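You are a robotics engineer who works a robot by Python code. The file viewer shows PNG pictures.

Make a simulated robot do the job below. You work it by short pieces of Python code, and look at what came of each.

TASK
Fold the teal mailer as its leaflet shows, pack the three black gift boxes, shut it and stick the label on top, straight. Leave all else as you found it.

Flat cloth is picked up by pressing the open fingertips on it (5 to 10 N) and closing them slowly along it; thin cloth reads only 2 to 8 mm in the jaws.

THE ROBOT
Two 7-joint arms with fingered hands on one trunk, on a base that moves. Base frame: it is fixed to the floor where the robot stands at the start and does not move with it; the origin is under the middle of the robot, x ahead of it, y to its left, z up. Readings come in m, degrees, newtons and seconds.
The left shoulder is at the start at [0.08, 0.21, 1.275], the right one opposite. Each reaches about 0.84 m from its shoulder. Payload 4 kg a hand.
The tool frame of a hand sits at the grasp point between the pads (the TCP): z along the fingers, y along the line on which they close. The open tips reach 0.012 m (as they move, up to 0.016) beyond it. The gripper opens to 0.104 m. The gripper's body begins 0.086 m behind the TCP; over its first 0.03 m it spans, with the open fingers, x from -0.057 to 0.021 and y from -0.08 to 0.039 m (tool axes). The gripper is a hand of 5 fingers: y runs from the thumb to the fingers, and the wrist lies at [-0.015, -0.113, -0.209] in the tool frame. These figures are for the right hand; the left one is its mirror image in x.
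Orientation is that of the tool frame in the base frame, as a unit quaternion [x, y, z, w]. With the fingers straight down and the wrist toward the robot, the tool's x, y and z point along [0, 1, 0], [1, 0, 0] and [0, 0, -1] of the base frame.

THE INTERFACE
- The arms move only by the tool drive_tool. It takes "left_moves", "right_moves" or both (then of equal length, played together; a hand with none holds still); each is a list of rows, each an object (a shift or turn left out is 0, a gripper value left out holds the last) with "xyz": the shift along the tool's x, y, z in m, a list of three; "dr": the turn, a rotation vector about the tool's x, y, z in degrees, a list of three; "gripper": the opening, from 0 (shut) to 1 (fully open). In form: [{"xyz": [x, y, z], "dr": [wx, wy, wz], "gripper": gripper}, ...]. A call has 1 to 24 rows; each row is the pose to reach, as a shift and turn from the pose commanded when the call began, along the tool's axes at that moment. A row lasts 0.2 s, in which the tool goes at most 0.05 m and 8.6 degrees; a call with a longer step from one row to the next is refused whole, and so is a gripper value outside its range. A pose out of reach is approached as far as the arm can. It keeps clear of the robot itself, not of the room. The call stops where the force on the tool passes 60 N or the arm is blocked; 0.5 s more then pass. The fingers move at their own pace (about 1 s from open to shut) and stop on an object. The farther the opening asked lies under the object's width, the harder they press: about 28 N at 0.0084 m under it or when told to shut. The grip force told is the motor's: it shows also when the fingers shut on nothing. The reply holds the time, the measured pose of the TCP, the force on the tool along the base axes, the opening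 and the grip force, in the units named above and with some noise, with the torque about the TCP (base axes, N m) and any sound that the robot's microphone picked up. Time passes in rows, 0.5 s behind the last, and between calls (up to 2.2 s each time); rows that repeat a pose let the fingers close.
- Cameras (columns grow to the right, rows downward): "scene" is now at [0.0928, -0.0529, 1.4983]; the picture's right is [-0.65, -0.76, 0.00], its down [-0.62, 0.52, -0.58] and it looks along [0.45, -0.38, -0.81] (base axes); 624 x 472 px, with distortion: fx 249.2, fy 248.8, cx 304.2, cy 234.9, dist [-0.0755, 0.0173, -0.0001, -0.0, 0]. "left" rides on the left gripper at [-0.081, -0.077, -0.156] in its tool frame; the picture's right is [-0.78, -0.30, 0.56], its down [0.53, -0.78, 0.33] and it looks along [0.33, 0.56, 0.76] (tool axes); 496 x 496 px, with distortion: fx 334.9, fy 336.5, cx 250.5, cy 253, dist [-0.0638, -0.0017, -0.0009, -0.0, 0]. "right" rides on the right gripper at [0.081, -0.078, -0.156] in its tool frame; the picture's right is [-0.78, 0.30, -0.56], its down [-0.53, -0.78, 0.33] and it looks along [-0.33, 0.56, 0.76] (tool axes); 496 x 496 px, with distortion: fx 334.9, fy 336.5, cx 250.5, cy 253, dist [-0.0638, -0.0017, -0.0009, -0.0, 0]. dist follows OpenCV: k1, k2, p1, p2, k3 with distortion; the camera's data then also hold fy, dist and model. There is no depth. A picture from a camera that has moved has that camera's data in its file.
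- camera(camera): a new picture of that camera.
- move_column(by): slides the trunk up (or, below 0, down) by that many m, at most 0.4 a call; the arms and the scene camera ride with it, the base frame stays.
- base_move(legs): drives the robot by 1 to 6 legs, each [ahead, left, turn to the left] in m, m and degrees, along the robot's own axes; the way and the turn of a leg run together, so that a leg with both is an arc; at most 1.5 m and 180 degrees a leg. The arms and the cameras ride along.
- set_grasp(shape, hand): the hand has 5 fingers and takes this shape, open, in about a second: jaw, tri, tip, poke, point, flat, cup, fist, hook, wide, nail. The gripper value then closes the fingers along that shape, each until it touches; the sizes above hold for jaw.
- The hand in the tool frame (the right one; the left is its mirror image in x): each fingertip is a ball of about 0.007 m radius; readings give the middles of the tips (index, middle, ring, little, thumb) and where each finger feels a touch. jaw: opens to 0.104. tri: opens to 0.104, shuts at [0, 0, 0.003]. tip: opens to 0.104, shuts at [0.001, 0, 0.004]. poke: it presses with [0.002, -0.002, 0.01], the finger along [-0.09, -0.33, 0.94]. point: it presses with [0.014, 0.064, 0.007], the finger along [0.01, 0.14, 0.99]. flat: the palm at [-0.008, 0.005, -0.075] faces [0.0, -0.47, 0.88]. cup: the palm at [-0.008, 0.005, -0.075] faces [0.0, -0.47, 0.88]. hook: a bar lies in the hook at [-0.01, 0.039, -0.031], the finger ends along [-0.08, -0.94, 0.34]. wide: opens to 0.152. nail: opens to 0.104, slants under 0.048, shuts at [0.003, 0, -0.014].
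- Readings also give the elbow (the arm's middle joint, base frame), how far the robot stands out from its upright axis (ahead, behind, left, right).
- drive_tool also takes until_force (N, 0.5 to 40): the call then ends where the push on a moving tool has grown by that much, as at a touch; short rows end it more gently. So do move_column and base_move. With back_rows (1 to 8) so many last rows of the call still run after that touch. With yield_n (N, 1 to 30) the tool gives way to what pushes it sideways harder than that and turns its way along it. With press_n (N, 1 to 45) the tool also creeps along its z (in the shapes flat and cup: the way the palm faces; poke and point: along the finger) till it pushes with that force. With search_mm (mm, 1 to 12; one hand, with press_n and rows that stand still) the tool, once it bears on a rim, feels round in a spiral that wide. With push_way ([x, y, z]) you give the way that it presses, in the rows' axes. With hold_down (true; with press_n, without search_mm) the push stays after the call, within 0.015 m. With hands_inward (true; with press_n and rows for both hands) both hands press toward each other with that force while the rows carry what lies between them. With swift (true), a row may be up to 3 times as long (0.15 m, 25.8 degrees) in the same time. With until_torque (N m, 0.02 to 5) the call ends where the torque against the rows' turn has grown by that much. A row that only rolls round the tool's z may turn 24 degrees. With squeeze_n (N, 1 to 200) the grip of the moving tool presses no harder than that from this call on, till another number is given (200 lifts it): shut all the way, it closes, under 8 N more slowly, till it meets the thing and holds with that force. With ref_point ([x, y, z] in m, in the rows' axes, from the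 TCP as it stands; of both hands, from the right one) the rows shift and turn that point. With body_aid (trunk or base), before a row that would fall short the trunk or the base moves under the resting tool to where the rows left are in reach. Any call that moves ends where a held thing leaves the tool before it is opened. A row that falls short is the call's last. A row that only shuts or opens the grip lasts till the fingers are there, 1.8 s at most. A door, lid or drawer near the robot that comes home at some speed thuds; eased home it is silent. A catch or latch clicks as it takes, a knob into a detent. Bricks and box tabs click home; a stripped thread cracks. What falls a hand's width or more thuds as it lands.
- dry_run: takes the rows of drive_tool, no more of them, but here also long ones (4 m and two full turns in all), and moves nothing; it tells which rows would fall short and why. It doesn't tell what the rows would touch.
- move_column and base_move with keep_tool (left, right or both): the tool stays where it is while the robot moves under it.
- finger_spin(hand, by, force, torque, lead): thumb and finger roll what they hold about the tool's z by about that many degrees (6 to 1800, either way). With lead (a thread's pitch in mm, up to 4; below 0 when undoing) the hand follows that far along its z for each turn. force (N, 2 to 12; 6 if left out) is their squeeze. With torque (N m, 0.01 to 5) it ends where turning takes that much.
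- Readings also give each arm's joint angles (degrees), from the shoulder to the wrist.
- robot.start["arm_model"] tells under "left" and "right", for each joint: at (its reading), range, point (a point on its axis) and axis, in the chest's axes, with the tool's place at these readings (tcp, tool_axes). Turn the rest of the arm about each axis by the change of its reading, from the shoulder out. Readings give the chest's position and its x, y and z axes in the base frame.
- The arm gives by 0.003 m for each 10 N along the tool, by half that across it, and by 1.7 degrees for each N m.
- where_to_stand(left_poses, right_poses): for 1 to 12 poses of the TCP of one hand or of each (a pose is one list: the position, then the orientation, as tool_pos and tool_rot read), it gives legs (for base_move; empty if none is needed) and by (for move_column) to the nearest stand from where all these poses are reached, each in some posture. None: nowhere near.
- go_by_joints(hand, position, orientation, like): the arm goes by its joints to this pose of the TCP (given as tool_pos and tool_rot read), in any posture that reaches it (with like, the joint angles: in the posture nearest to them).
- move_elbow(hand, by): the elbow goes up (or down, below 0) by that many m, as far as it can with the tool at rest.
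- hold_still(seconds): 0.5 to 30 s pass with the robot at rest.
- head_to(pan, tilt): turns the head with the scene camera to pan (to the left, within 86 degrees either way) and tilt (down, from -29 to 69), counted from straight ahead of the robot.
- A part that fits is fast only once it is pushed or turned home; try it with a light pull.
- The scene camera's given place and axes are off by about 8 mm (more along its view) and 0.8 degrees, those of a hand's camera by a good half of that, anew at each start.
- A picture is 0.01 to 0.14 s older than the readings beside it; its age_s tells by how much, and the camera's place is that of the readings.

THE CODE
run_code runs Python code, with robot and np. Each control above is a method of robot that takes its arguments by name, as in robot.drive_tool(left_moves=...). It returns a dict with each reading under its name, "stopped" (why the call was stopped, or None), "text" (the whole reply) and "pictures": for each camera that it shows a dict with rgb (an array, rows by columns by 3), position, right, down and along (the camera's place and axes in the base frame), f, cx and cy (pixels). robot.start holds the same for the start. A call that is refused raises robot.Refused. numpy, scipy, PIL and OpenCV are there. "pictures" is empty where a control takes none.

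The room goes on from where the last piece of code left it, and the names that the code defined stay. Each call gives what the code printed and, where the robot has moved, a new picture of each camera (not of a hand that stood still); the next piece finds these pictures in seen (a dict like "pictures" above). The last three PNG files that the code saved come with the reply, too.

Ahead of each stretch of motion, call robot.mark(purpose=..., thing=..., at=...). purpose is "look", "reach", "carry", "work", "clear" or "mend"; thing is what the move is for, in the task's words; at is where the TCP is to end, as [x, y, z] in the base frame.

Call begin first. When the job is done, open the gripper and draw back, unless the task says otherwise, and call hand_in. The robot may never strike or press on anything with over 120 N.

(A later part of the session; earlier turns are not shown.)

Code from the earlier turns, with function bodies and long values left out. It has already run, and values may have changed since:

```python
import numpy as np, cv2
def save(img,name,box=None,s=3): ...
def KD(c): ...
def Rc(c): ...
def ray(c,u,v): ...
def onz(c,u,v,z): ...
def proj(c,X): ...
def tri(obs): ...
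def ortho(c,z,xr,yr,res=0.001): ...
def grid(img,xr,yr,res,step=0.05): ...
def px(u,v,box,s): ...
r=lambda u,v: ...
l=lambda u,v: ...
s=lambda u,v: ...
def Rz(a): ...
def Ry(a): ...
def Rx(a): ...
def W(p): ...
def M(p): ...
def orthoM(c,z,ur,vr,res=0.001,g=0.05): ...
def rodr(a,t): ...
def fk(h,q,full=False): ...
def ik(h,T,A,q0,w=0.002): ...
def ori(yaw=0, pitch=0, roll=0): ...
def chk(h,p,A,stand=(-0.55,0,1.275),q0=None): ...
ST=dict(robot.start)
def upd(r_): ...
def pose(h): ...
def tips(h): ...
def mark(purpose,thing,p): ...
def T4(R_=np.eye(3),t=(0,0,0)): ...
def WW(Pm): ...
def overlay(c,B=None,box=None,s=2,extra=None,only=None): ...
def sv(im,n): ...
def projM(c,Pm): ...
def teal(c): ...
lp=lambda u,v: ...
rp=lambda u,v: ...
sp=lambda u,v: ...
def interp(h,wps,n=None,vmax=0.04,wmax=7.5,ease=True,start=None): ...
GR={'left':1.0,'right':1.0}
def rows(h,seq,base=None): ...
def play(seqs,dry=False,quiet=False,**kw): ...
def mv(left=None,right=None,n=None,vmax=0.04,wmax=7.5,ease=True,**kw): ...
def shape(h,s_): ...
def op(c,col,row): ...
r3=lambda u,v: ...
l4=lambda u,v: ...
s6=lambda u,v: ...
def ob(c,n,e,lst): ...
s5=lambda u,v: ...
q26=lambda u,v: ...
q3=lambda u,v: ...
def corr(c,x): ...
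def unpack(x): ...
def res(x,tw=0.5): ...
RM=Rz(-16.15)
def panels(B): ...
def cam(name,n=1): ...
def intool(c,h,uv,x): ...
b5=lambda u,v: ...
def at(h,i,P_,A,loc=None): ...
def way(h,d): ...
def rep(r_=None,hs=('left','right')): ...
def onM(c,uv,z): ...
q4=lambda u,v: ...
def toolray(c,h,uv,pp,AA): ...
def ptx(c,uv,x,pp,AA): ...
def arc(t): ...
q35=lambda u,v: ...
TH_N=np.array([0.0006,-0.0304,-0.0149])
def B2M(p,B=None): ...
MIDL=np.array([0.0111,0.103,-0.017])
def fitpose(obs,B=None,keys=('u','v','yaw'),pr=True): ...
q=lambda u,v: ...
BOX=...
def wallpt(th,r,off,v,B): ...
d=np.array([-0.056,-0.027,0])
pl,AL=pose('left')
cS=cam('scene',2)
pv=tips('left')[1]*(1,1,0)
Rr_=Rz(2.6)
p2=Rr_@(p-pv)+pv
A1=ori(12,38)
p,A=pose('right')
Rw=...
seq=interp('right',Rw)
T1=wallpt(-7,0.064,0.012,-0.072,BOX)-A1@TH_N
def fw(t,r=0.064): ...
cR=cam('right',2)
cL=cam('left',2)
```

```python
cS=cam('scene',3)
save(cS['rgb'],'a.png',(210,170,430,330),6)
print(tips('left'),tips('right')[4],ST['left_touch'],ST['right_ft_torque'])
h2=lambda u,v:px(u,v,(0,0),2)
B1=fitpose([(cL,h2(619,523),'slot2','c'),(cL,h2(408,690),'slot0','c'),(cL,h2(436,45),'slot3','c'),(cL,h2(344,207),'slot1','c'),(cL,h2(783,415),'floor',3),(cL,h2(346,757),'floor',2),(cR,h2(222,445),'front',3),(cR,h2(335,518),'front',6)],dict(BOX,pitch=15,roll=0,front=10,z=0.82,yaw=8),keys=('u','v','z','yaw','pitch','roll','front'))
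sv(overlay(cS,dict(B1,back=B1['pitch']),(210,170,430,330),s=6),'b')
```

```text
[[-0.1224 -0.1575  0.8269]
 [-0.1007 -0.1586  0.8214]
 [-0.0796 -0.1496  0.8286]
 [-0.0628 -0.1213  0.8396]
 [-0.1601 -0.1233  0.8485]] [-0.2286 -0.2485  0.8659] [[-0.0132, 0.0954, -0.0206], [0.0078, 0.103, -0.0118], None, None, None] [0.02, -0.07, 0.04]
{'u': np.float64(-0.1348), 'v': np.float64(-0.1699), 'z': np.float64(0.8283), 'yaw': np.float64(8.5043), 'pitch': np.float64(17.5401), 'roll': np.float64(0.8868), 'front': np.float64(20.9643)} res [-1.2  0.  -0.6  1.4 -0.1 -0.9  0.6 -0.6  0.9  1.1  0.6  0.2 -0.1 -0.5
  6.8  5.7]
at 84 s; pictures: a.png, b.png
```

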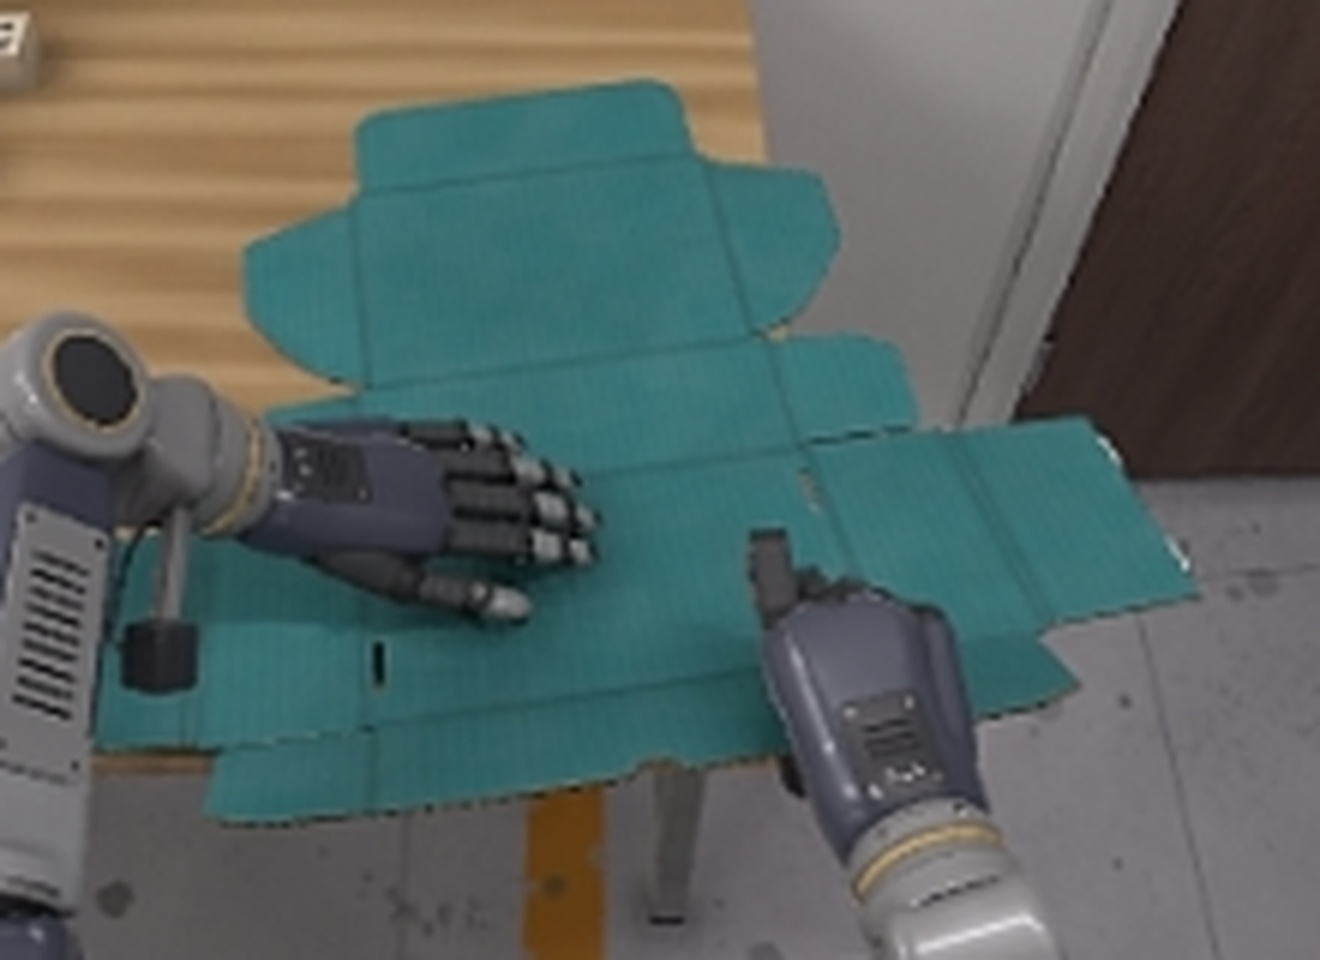

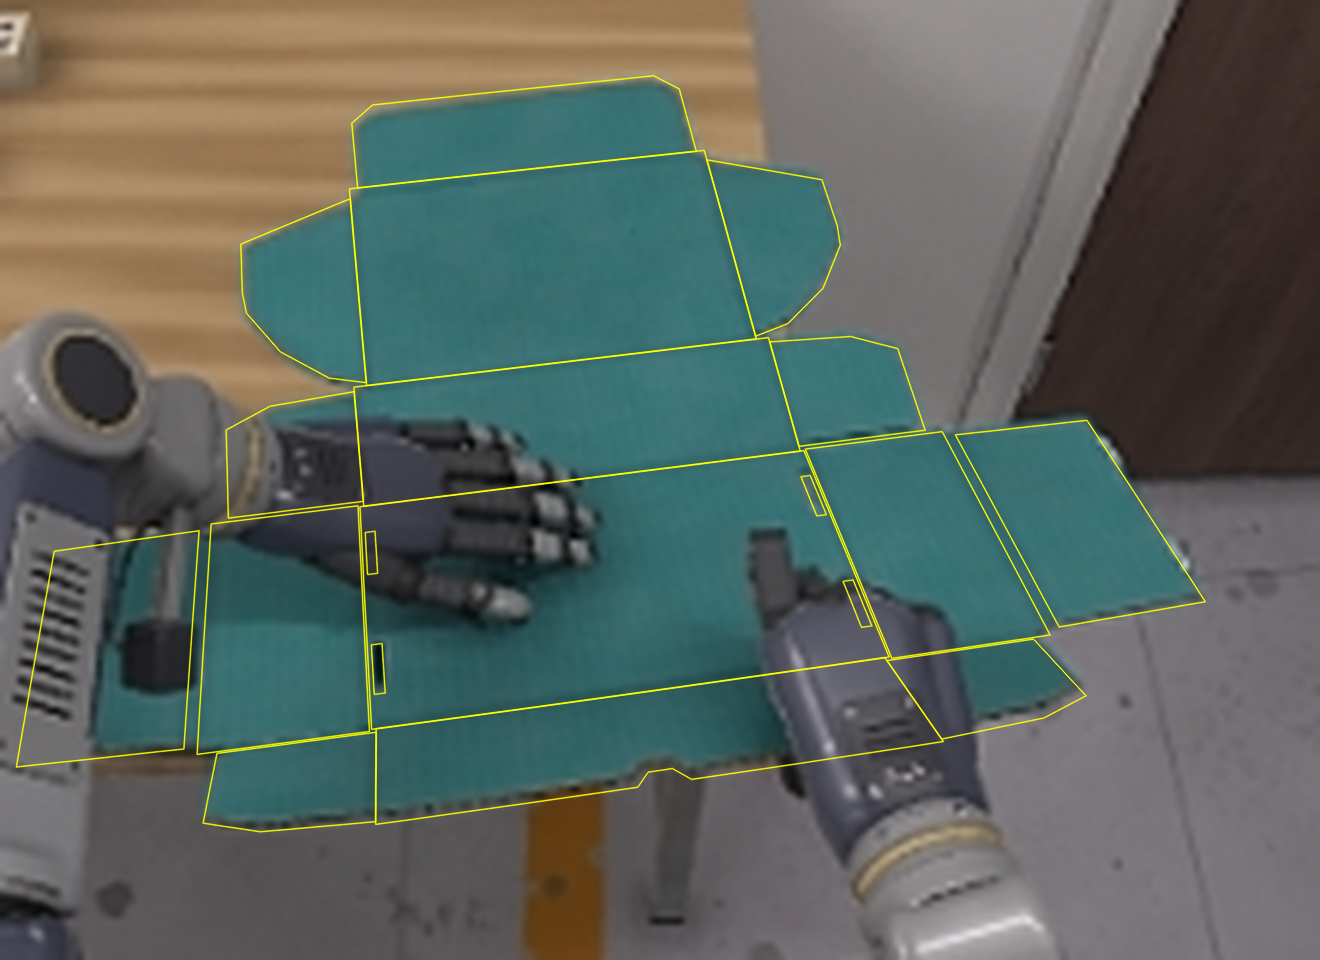

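```python
def th(P_,A): return np.array(P_)-A@TH_N
mark('mend','teal mailer front wall',th((-0.277,-0.25,0.79),A1))
mv(right=[(th((-0.25,-0.25,0.853),A1),A1),(th((-0.27,-0.25,0.825),A1),A1),(th((-0.277,-0.25,0.79),A1),A1)],vmax=0.015)
rep(None,('left',)); print(tips('left'),ST.get('left_still pressing with'))
cR=cam('right',2); cL=cam('left',2); cS=cam('scene',2)
BOX.update(u=-0.135,v=-0.17,yaw=8.5)
sv(overlay(cR,dict(BOX,front=10),s=2,only=['front','floor','efl','efr']),'a'); sv(overlay(cL,dict(BOX,front=10),s=2),'b')
```

```text
t 86.5 stopped: None
  right p [-0.2397 -0.2423  0.7985] z [ 0.61  0.13 -0.78] y [0.77 0.16 0.62] F [0.7 0.3 0. ] op 0.0437 gf 0.0 q [  8 -38 -14  91 -15  22   4]
  left p [-0.1414 -0.0631  0.7874] z [ 0.01 -0.   -1.  ] y [ 0.18 -0.98  0.01] F [-0.5 -0.3  1.3] op 0.0 gf 0.1 q [ -9  15  11  75  34 -84 -84]
[[-0.136  -0.1593  0.8127]
 [-0.1111 -0.1665  0.8081]
 [-0.0922 -0.154   0.8122]
 [-0.0738 -0.1269  0.8239]
 [-0.171  -0.1244  0.8343]] 7
at 86 s; pictures: scene, right, left, a.png, b.png
```

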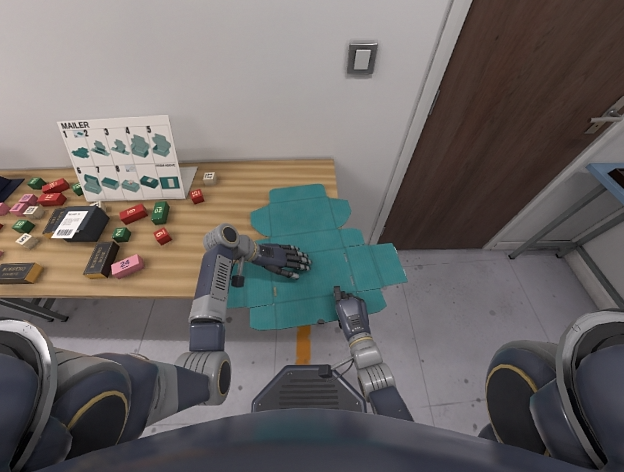

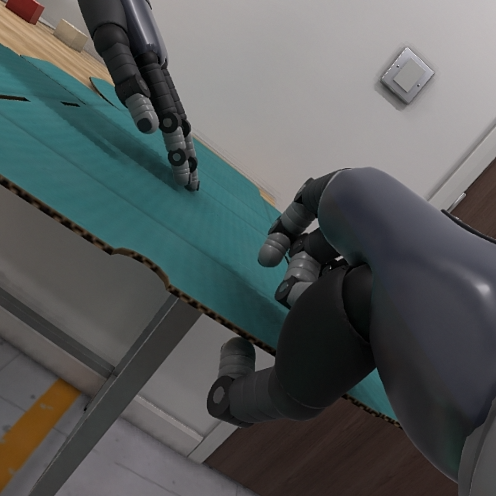

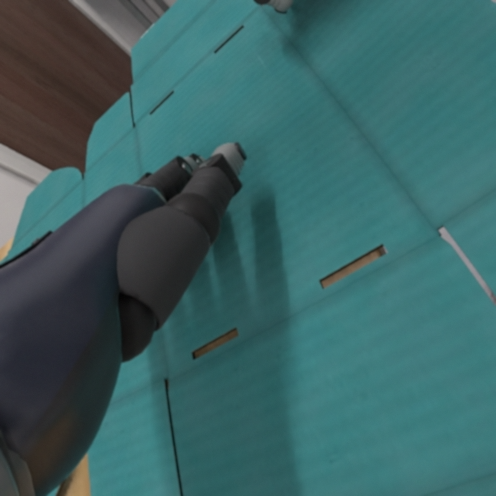

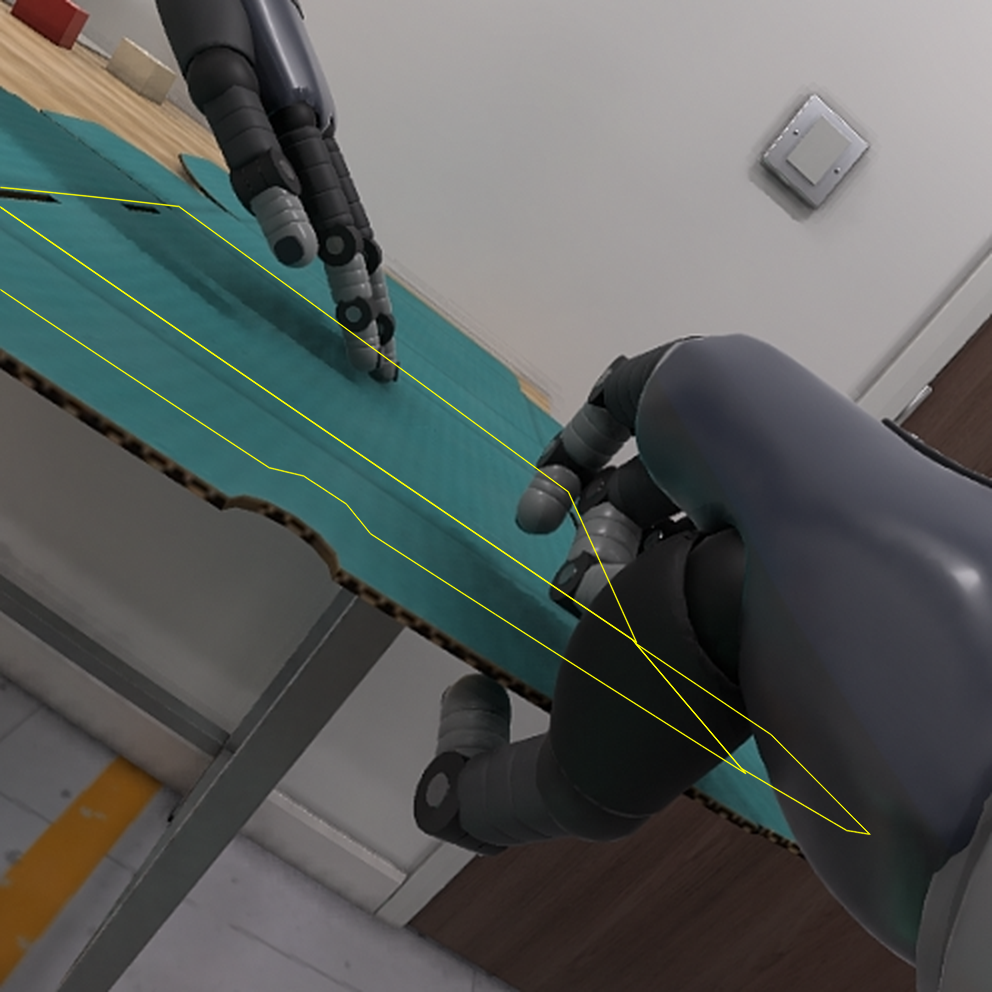

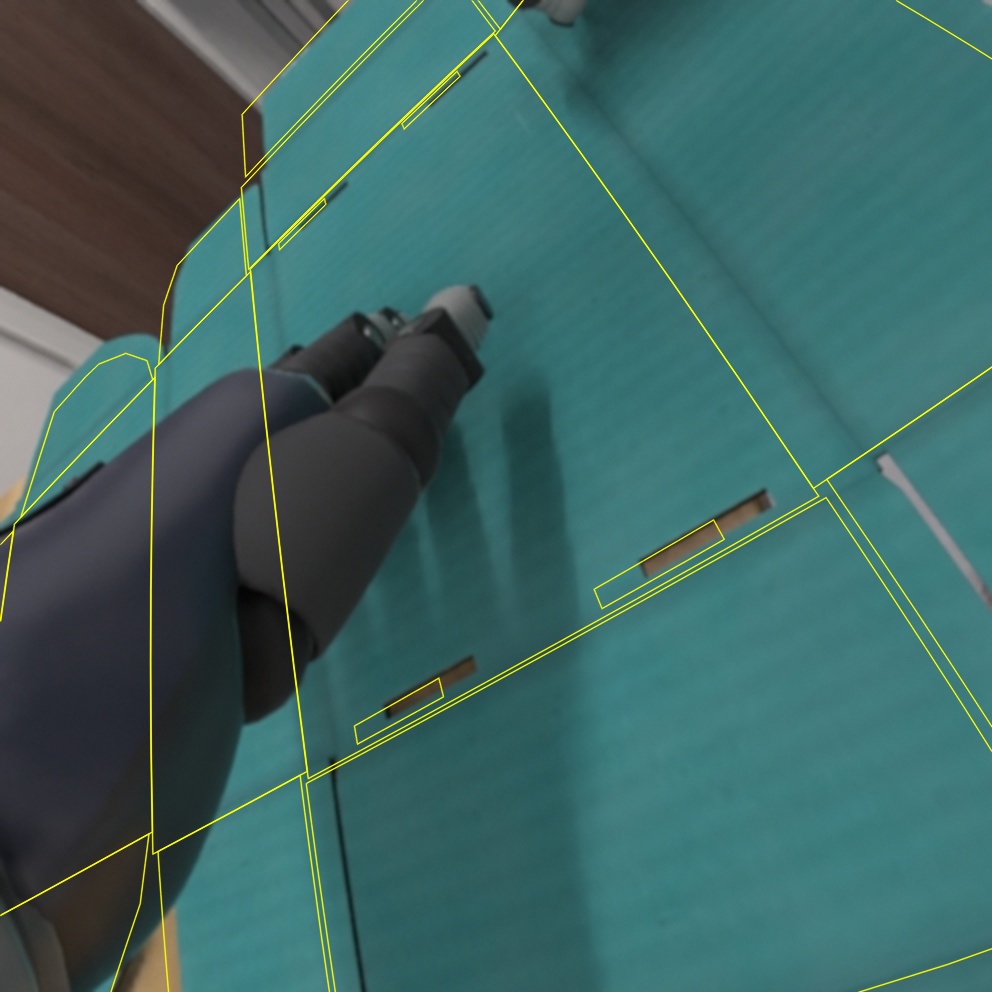

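```python
BOX=fitpose([(cL,h2(706,533),'slot2','c'),(cL,h2(430,687),'slot0','c'),(cL,h2(457,79),'slot3','c'),(cL,h2(324,205),'slot1','c'),(cL,h2(879,457),'floor',3),(cL,h2(332,760),'floor',2),(cR,h2(224,498),'front',3),(cR,h2(335,567),'front',6)],dict(BOX,front=2),keys=('u','v','yaw','front'))
pl,AL=pose('left'); AL2=ori(BOX['yaw']-90,0)
tg=B2M((0.002,0.02,0.8155))
mark('mend','teal mailer',tg)
mv(left=[(pl+(0,-0.01,0.03),AL),(tg+(0,0,0.03),AL2)],quiet=True)
shape('left','jaw')
mv(left=[(tg+(0,0,0.012),AL2,0.5),(tg+(0,0,0.002),AL2,0.5)],n=4,quiet=True)
pl,AL=pose('left'); mark('work','teal mailer',tg)
r_=play({'left':[(pl+(0,0,-0.002*min(i,3)),AL,None) for i in range(1,5)]},press_n=25,hold_down=True)
print(tips('left'))
```

```text
{'u': np.float64(-0.1488), 'v': np.float64(-0.1717), 'yaw': np.float64(7.651), 'front': np.float64(7.872)} res [-0.1  4.1  0.1  2.5  0.7 -2.3  0.2 -2.  -0.2  6.2  2.2 -0.1  0.4  0.
  1.9  1.8]
left jaw None [[-0.0066, 0.0597, 0.0016], [0.0112, 0.0605, 0.0044], [0.0278, 0.0615, -0.0004], [0.0448, 0.0609, -0.0203], [-0.0097, -0.0538, 0.0044]]
t 91.4 stopped: None
  > left_touch: [[-0.0093, 0.0331, 0.0114], [0.0077, 0.0329, 0.0117], -, -, [-0.0054, -0.0401, 0.0111]]
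  left p [-0.147  -0.1554  0.8146] z [ 0. -0. -1.] y [ 0.13 -0.99  0.  ] F [-3.8  2.3 27.6] op 0.0523 gf 0.1 q [-19  18   5  76  33 -80 -71]
[[-0.1487 -0.1863  0.8114]
 [-0.1318 -0.1865  0.8103]
 [-0.1157 -0.1857  0.814 ]
 [-0.0996 -0.1848  0.8271]
 [-0.1529 -0.1205  0.8117]]
at 91 s; pictures: scene, left
```

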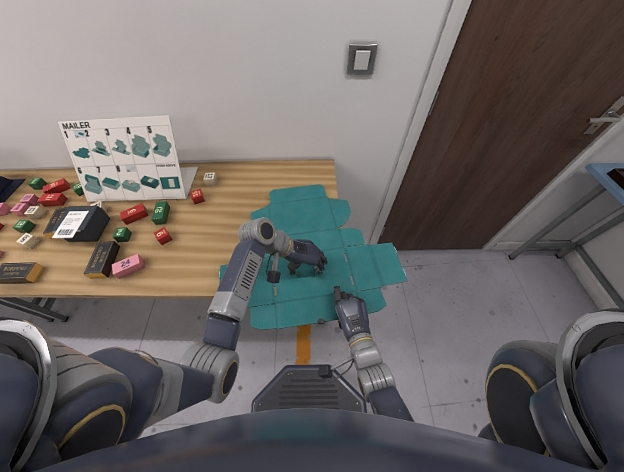

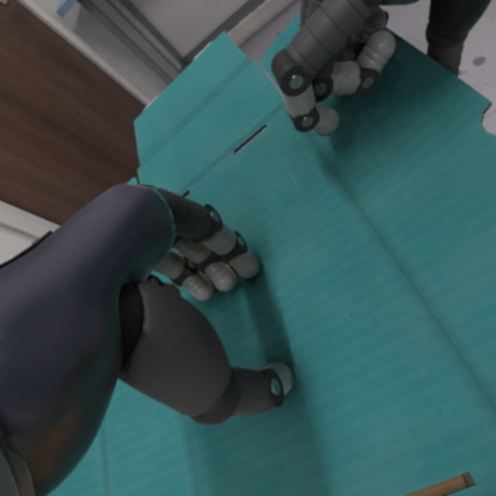

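```python
cR=cam('right',2); cL=cam('left',2)
BOX=fitpose([(cL,(250.5,139),'slot3','c'),(cL,(490,107),'front',6),(cR,h2(224,498),'front',3),(cR,h2(335,567),'front',6)],BOX,keys=('u','v','front'))
sv(overlay(cL,BOX,s=2),'b')
A1=ori(BOX['yaw']-2,38)
def fw(t,v=-0.097): return wallpt(t,0.070-0.010*max(t,0)/125,0.011,v,BOX)-A1@TH_N
mark('work','teal mailer front wall',fw(60))
print(tips('right')[4],fw(0)+A1@TH_N)
r_=play({'right':[(fw(-4,-0.085),ori(9,38),None),(fw(-3),A1,None)]+[(fw(t),A1,None) for t in (4,12,22,34,46,56,60,60,60)]})
rep(None,('left',))
cR=cam('right',2)
sv(overlay(cR,dict(BOX,front=60),s=2,only=['front','floor','efl','efr']),'a')
```

```text
{'u': np.float64(-0.1468), 'v': np.float64(-0.171), 'front': np.float64(7.1358)} res [-0.6  2.2  1.7  0.2  0.5 -0.2  0.2  0.5]
[-0.2734 -0.2478  0.7924] [-0.2791 -0.2867  0.7915]
t 94.1 stopped: None
  > right_touch: [-, -, -, -, [0.0009, -0.0232, -0.011]]
  right p [-0.2194 -0.2801  0.8589] z [ 0.61  0.06 -0.79] y [0.78 0.08 0.62] F [-1.5 -0.4 -4.3] op 0.0435 gf 0.0 q [  9 -41 -13 105 -14  10   4]
  left p [-0.1468 -0.155   0.8146] z [ 0.01 -0.01 -1.  ] y [ 0.14 -0.99  0.01] F [-2.7  1.6 23.2] op 0.0529 gf 0.2 q [-19  17   5  76  33 -80 -70]
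at 94 s; pictures: scene, right, b.png, a.png
```

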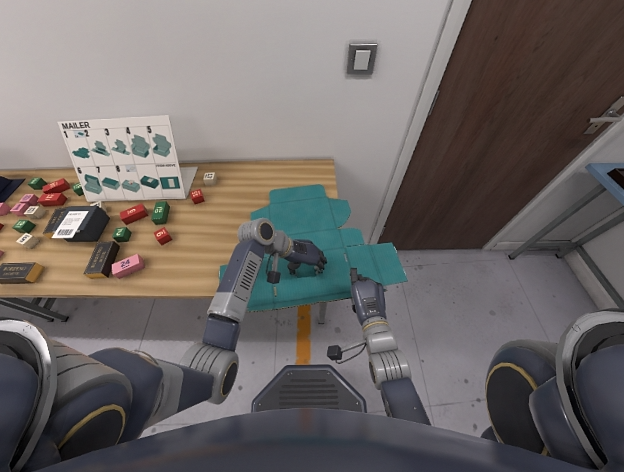

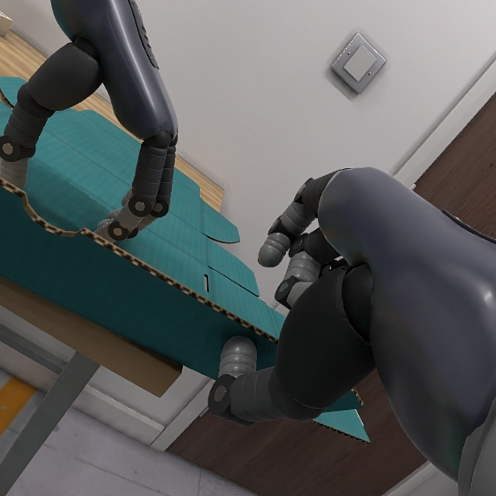

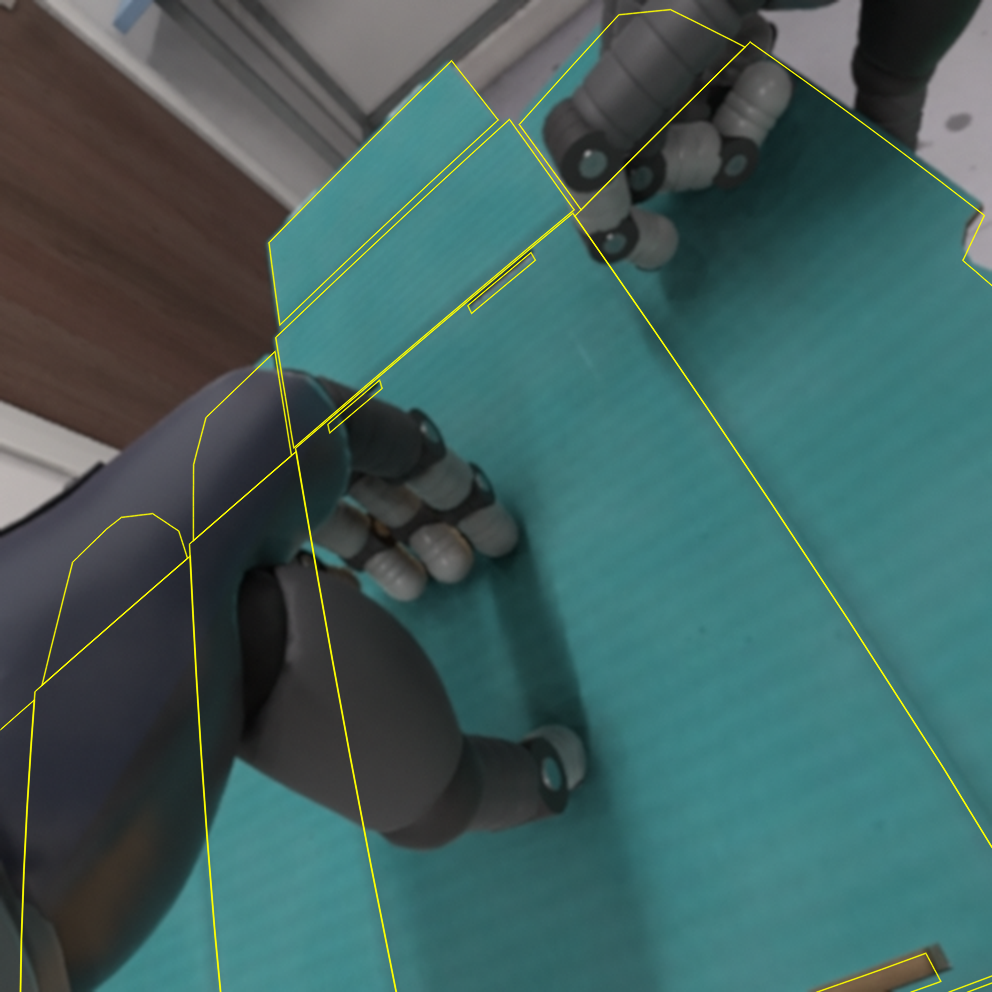

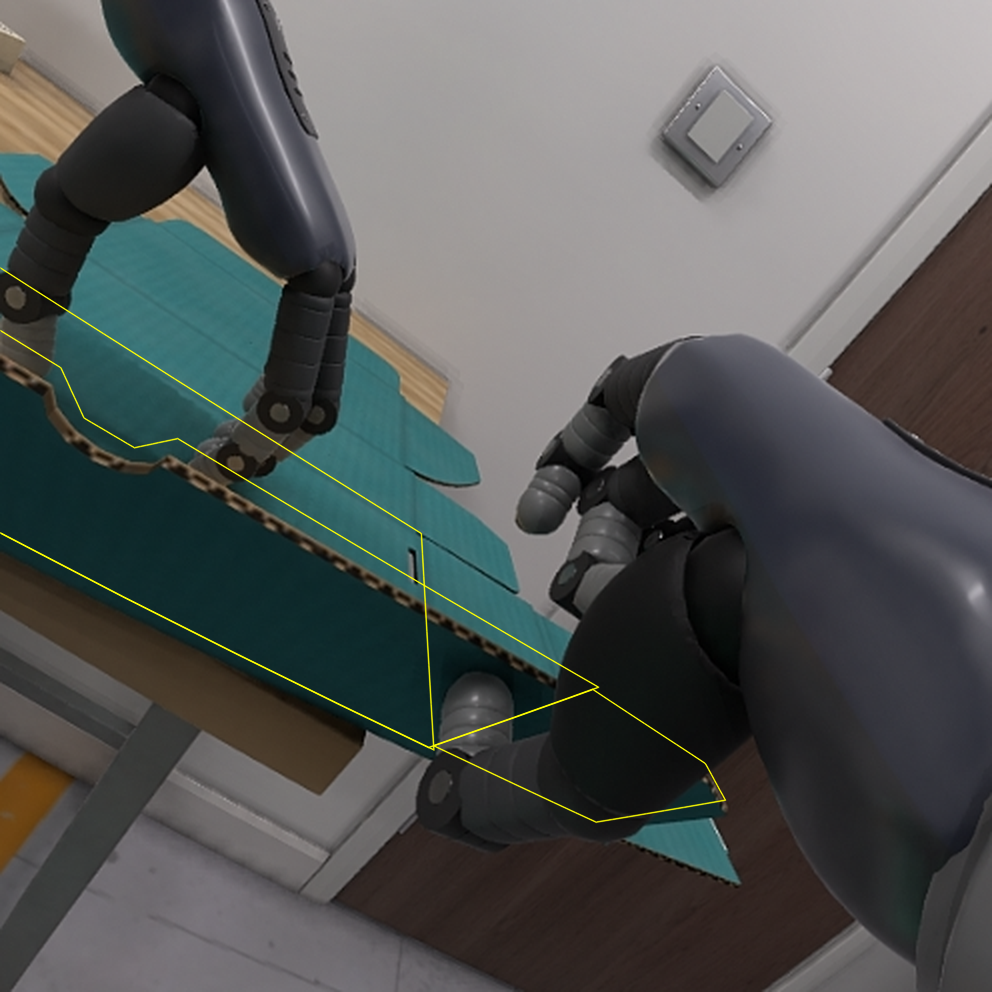

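```python
def fw(t,v=-0.097): return wallpt(t,0.070-0.014*max(t,0)/125,0.010,v,BOX)-A1@TH_N
mark('work','teal mailer front wall',fw(108))
r_=play({'right':[(fw(t),A1,None) for t in (68,80,92,102,108,108)]})
cR=cam('right',1); cL=cam('left',1)
sv(np.hstack([overlay(cR,dict(BOX,front=106),s=1.6,only=['front','floor','efl','efr']),overlay(cL,dict(BOX,front=106),s=1.6,only=['front','floor','efl','efr'])]),'a')
mark('clear','teal mailer front wall',fw(72))
r_=play({'right':[(fw(t),A1,None) for t in (100,88,76,72)]})
cR=cam('right',2); cL=cam('left',2)
sv(np.hstack([overlay(cR,dict(BOX,front=90),s=1.6,only=['front','floor','efl','efr']),overlay(cL,dict(BOX,front=90),s=1.6,only=['front','floor','efl','efr'])]),'b')
```

```text
t 95.5 stopped: None
  > right_touch: [-, -, -, -, [-0.0019, -0.0236, -0.0071]]
  right p [-0.169  -0.2737  0.871 ] z [ 0.61  0.07 -0.79] y [0.79 0.07 0.61] F [-3.5  0.7  0.6] op 0.0435 gf 0.0 q [ 12 -32 -17 104 -13   1   4]
t 97.5 stopped: None
  > right_touch: [-, -, -, -, [-0.0009, -0.0256, -0.0067]]
  right p [-0.202  -0.2787  0.8624] z [ 0.61  0.06 -0.79] y [0.79 0.08 0.61] F [-2.6 -0.1 -0.7] op 0.0435 gf 0.0 q [ 10 -38 -14 105 -14   7   4]
at 97 s; pictures: scene, right, a.png, b.png
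```

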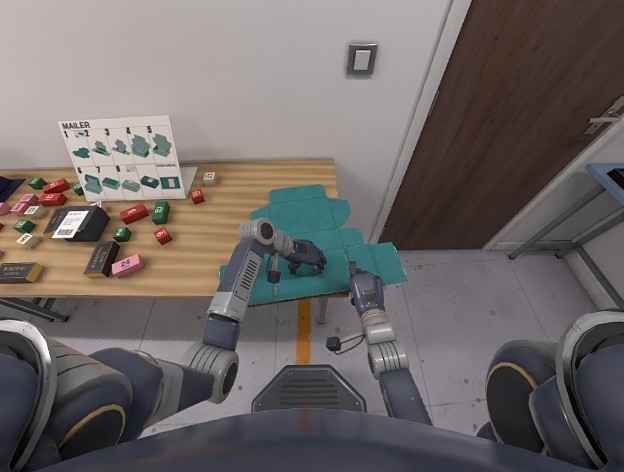

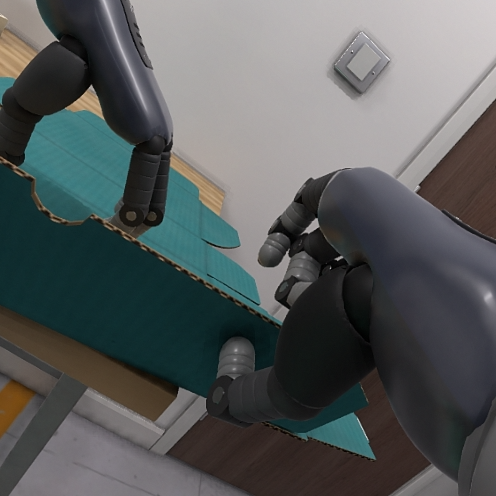

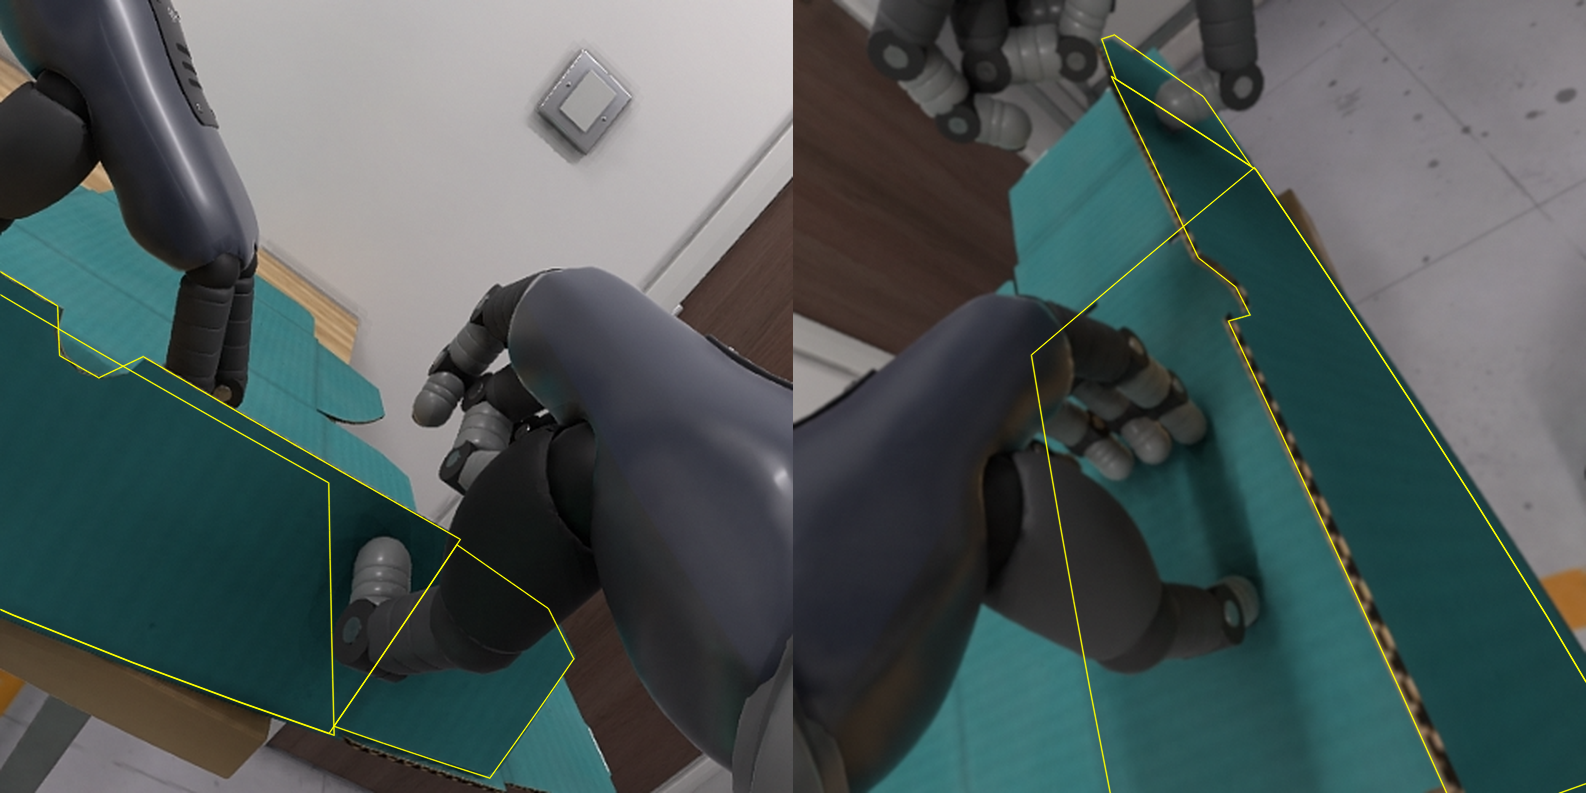

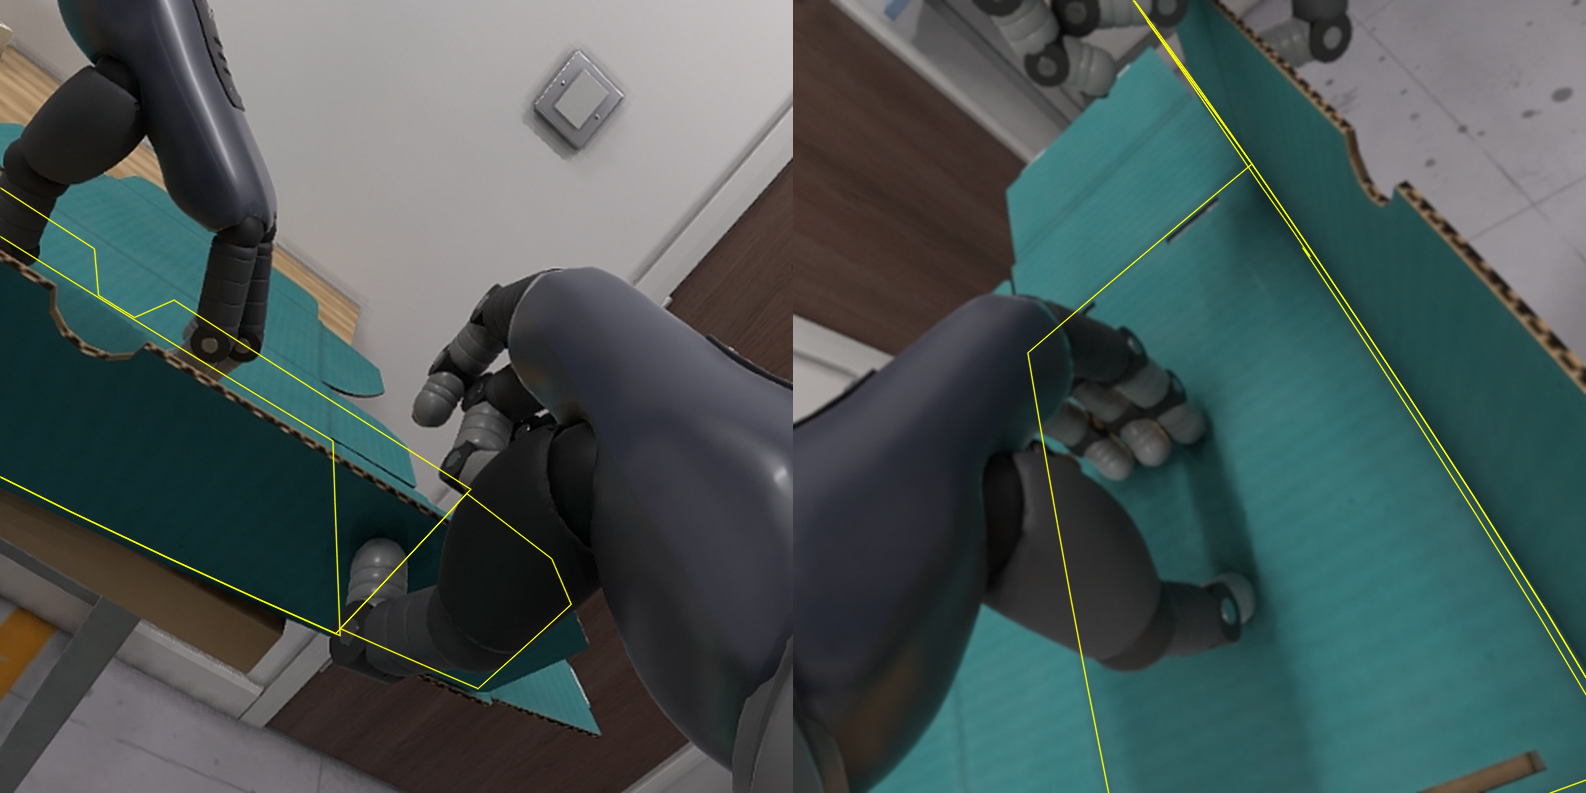

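```python
def mom(t):
    F=RM.T@np.array(ST['right_force']); r=tips('right')[4]-B2M((-0.0765,-0.097,0.8025)); a=Rz(BOX['yaw'])@np.array([0,1.,0])
    return round(float(np.cross(r,F)@a),3)
r_=upd(robot.hold_still(seconds=1.0)); rep(r_,('right',)); print(mom(70))
r_=play({'right':[(fw(t),A1,None) for t in (62,52,52,52,52)]}); print(mom(50))
if ST.get('right_touch') and 'right_touch' in r_:
    r_=play({'right':[(fw(t),A1,None) for t in (42,32,32,32,32)]}); print(mom(30))
cR=cam('right',2); cL=cam('left',2)
sv(np.hstack([overlay(cR,dict(BOX,front=45),s=1.6,only=['front','floor','efl','efr']),overlay(cL,dict(BOX,front=45),s=1.6,only=['front','floor','efl','efr'])]),'b')
```

```text
t 98.5 stopped: None
  > right_touch: [-, -, -, -, [-0.0022, -0.0252, -0.0073]]
  right p [-0.2017 -0.2782  0.8625] z [ 0.61  0.06 -0.79] y [0.79 0.08 0.61] F [-3.4 -0.4 -0.8] op 0.0435 gf 0.2 q [ 10 -38 -14 105 -14   7   4]
-0.206
t 100.0 stopped: None
  right p [-0.2233 -0.2805  0.8529] z [ 0.61  0.06 -0.79] y [0.78 0.08 0.62] F [-0.4 -0.3 -0.2] op 0.0435 gf 0.1 q [  9 -41 -12 104 -14  11   4]
-0.03
at 100 s; pictures: scene, right, b.png
```

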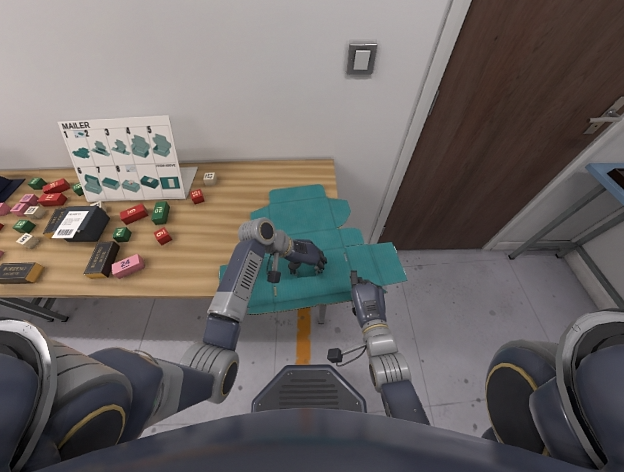

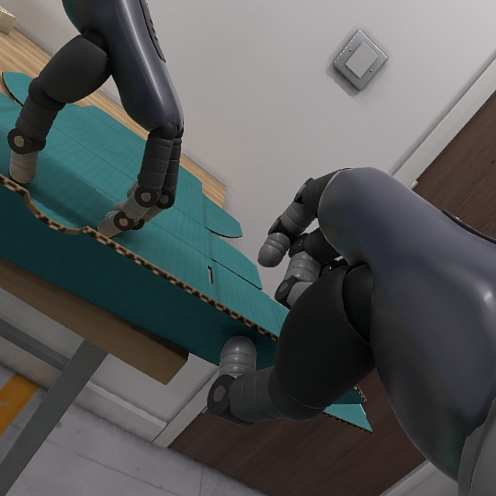

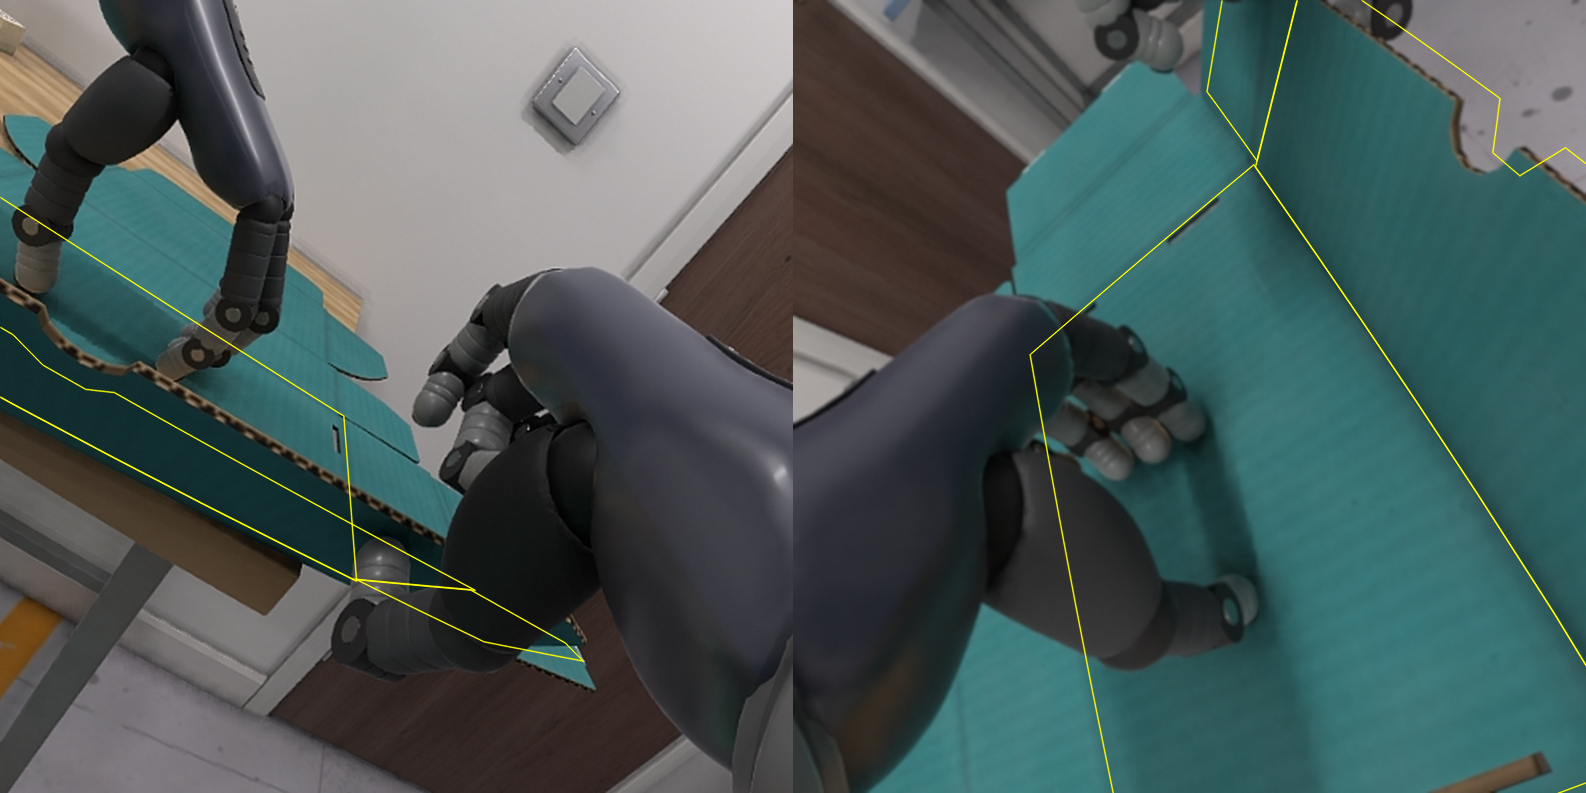

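```python
h16=lambda u,v:px(u,v,(0,0),1.6)
print(fitpose([(cL,h16(1454-793,99),'front',6),(cL,h16(1519-793,151),'front',3),(cR,h16(40,303),'front',3),(cR,h16(137,364),'front',6)],BOX,keys=('front',))['front'])
mark('work','teal mailer front wall',fw(128))
r_=play({'right':[(fw(t),A1,None) for t in (62,78,94,108,120,128,128,128)]}); print(mom(0))
cL=cam('left',1); cR=cam('right',1)
sv(np.hstack([overlay(cR,dict(BOX,front=126),s=1.6,only=['front','floor','efl','efr']),overlay(cL,dict(BOX,front=126),s=1.6,only=['front','floor','efl','efr'])]),'a')
for i in range(3):
    r_=upd(robot.hold_still(seconds=2.0)); print(r_['time'],mom(0))
mark('clear','teal mailer front wall',fw(84))
r_=play({'right':[(fw(t),A1,None) for t in (120,106,92,84,84,84)]}); print(mom(0))
cR=cam('right',2); cL=cam('left',2)
sv(np.hstack([overlay(cR,dict(BOX,front=85),s=1.6,only=['front','floor','efl','efr']),overlay(cL,dict(BOX,front=85),s=1.6,only=['front','floor','efl','efr'])]),'b')
```

```text
{'front': np.float64(51.935)} res [ 8.9 -0.8  8.5 -1.8  0.6 -1.2  0.2 -3.4]
51.93498781332114
t 102.0 stopped: None
  > right_touch: [-, -, -, -, [-0.0035, -0.0238, -0.0064]]
  right p [-0.1514 -0.2721  0.862 ] z [ 0.61  0.06 -0.79] y [0.79 0.07 0.62] F [-3.5  0.9  0.8] op 0.0426 gf 0.2 q [ 15 -28 -20 100 -13   1   3]
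-0.2
104.0 -0.182
106.0 -0.185
108.0 -0.099
t 109.7 stopped: None
  > right_touch: [-, -, -, -, [-0.0015, -0.0252, -0.0057]]
  right p [-0.1915 -0.2763  0.8659] z [ 0.61  0.07 -0.79] y [0.78 0.07 0.62] F [-1.3  0.1  0.3] op 0.043 gf 0.1 q [ 10 -36 -14 105 -13   5   4]
-0.066
at 110 s; pictures: scene, right, a.png, b.png
```

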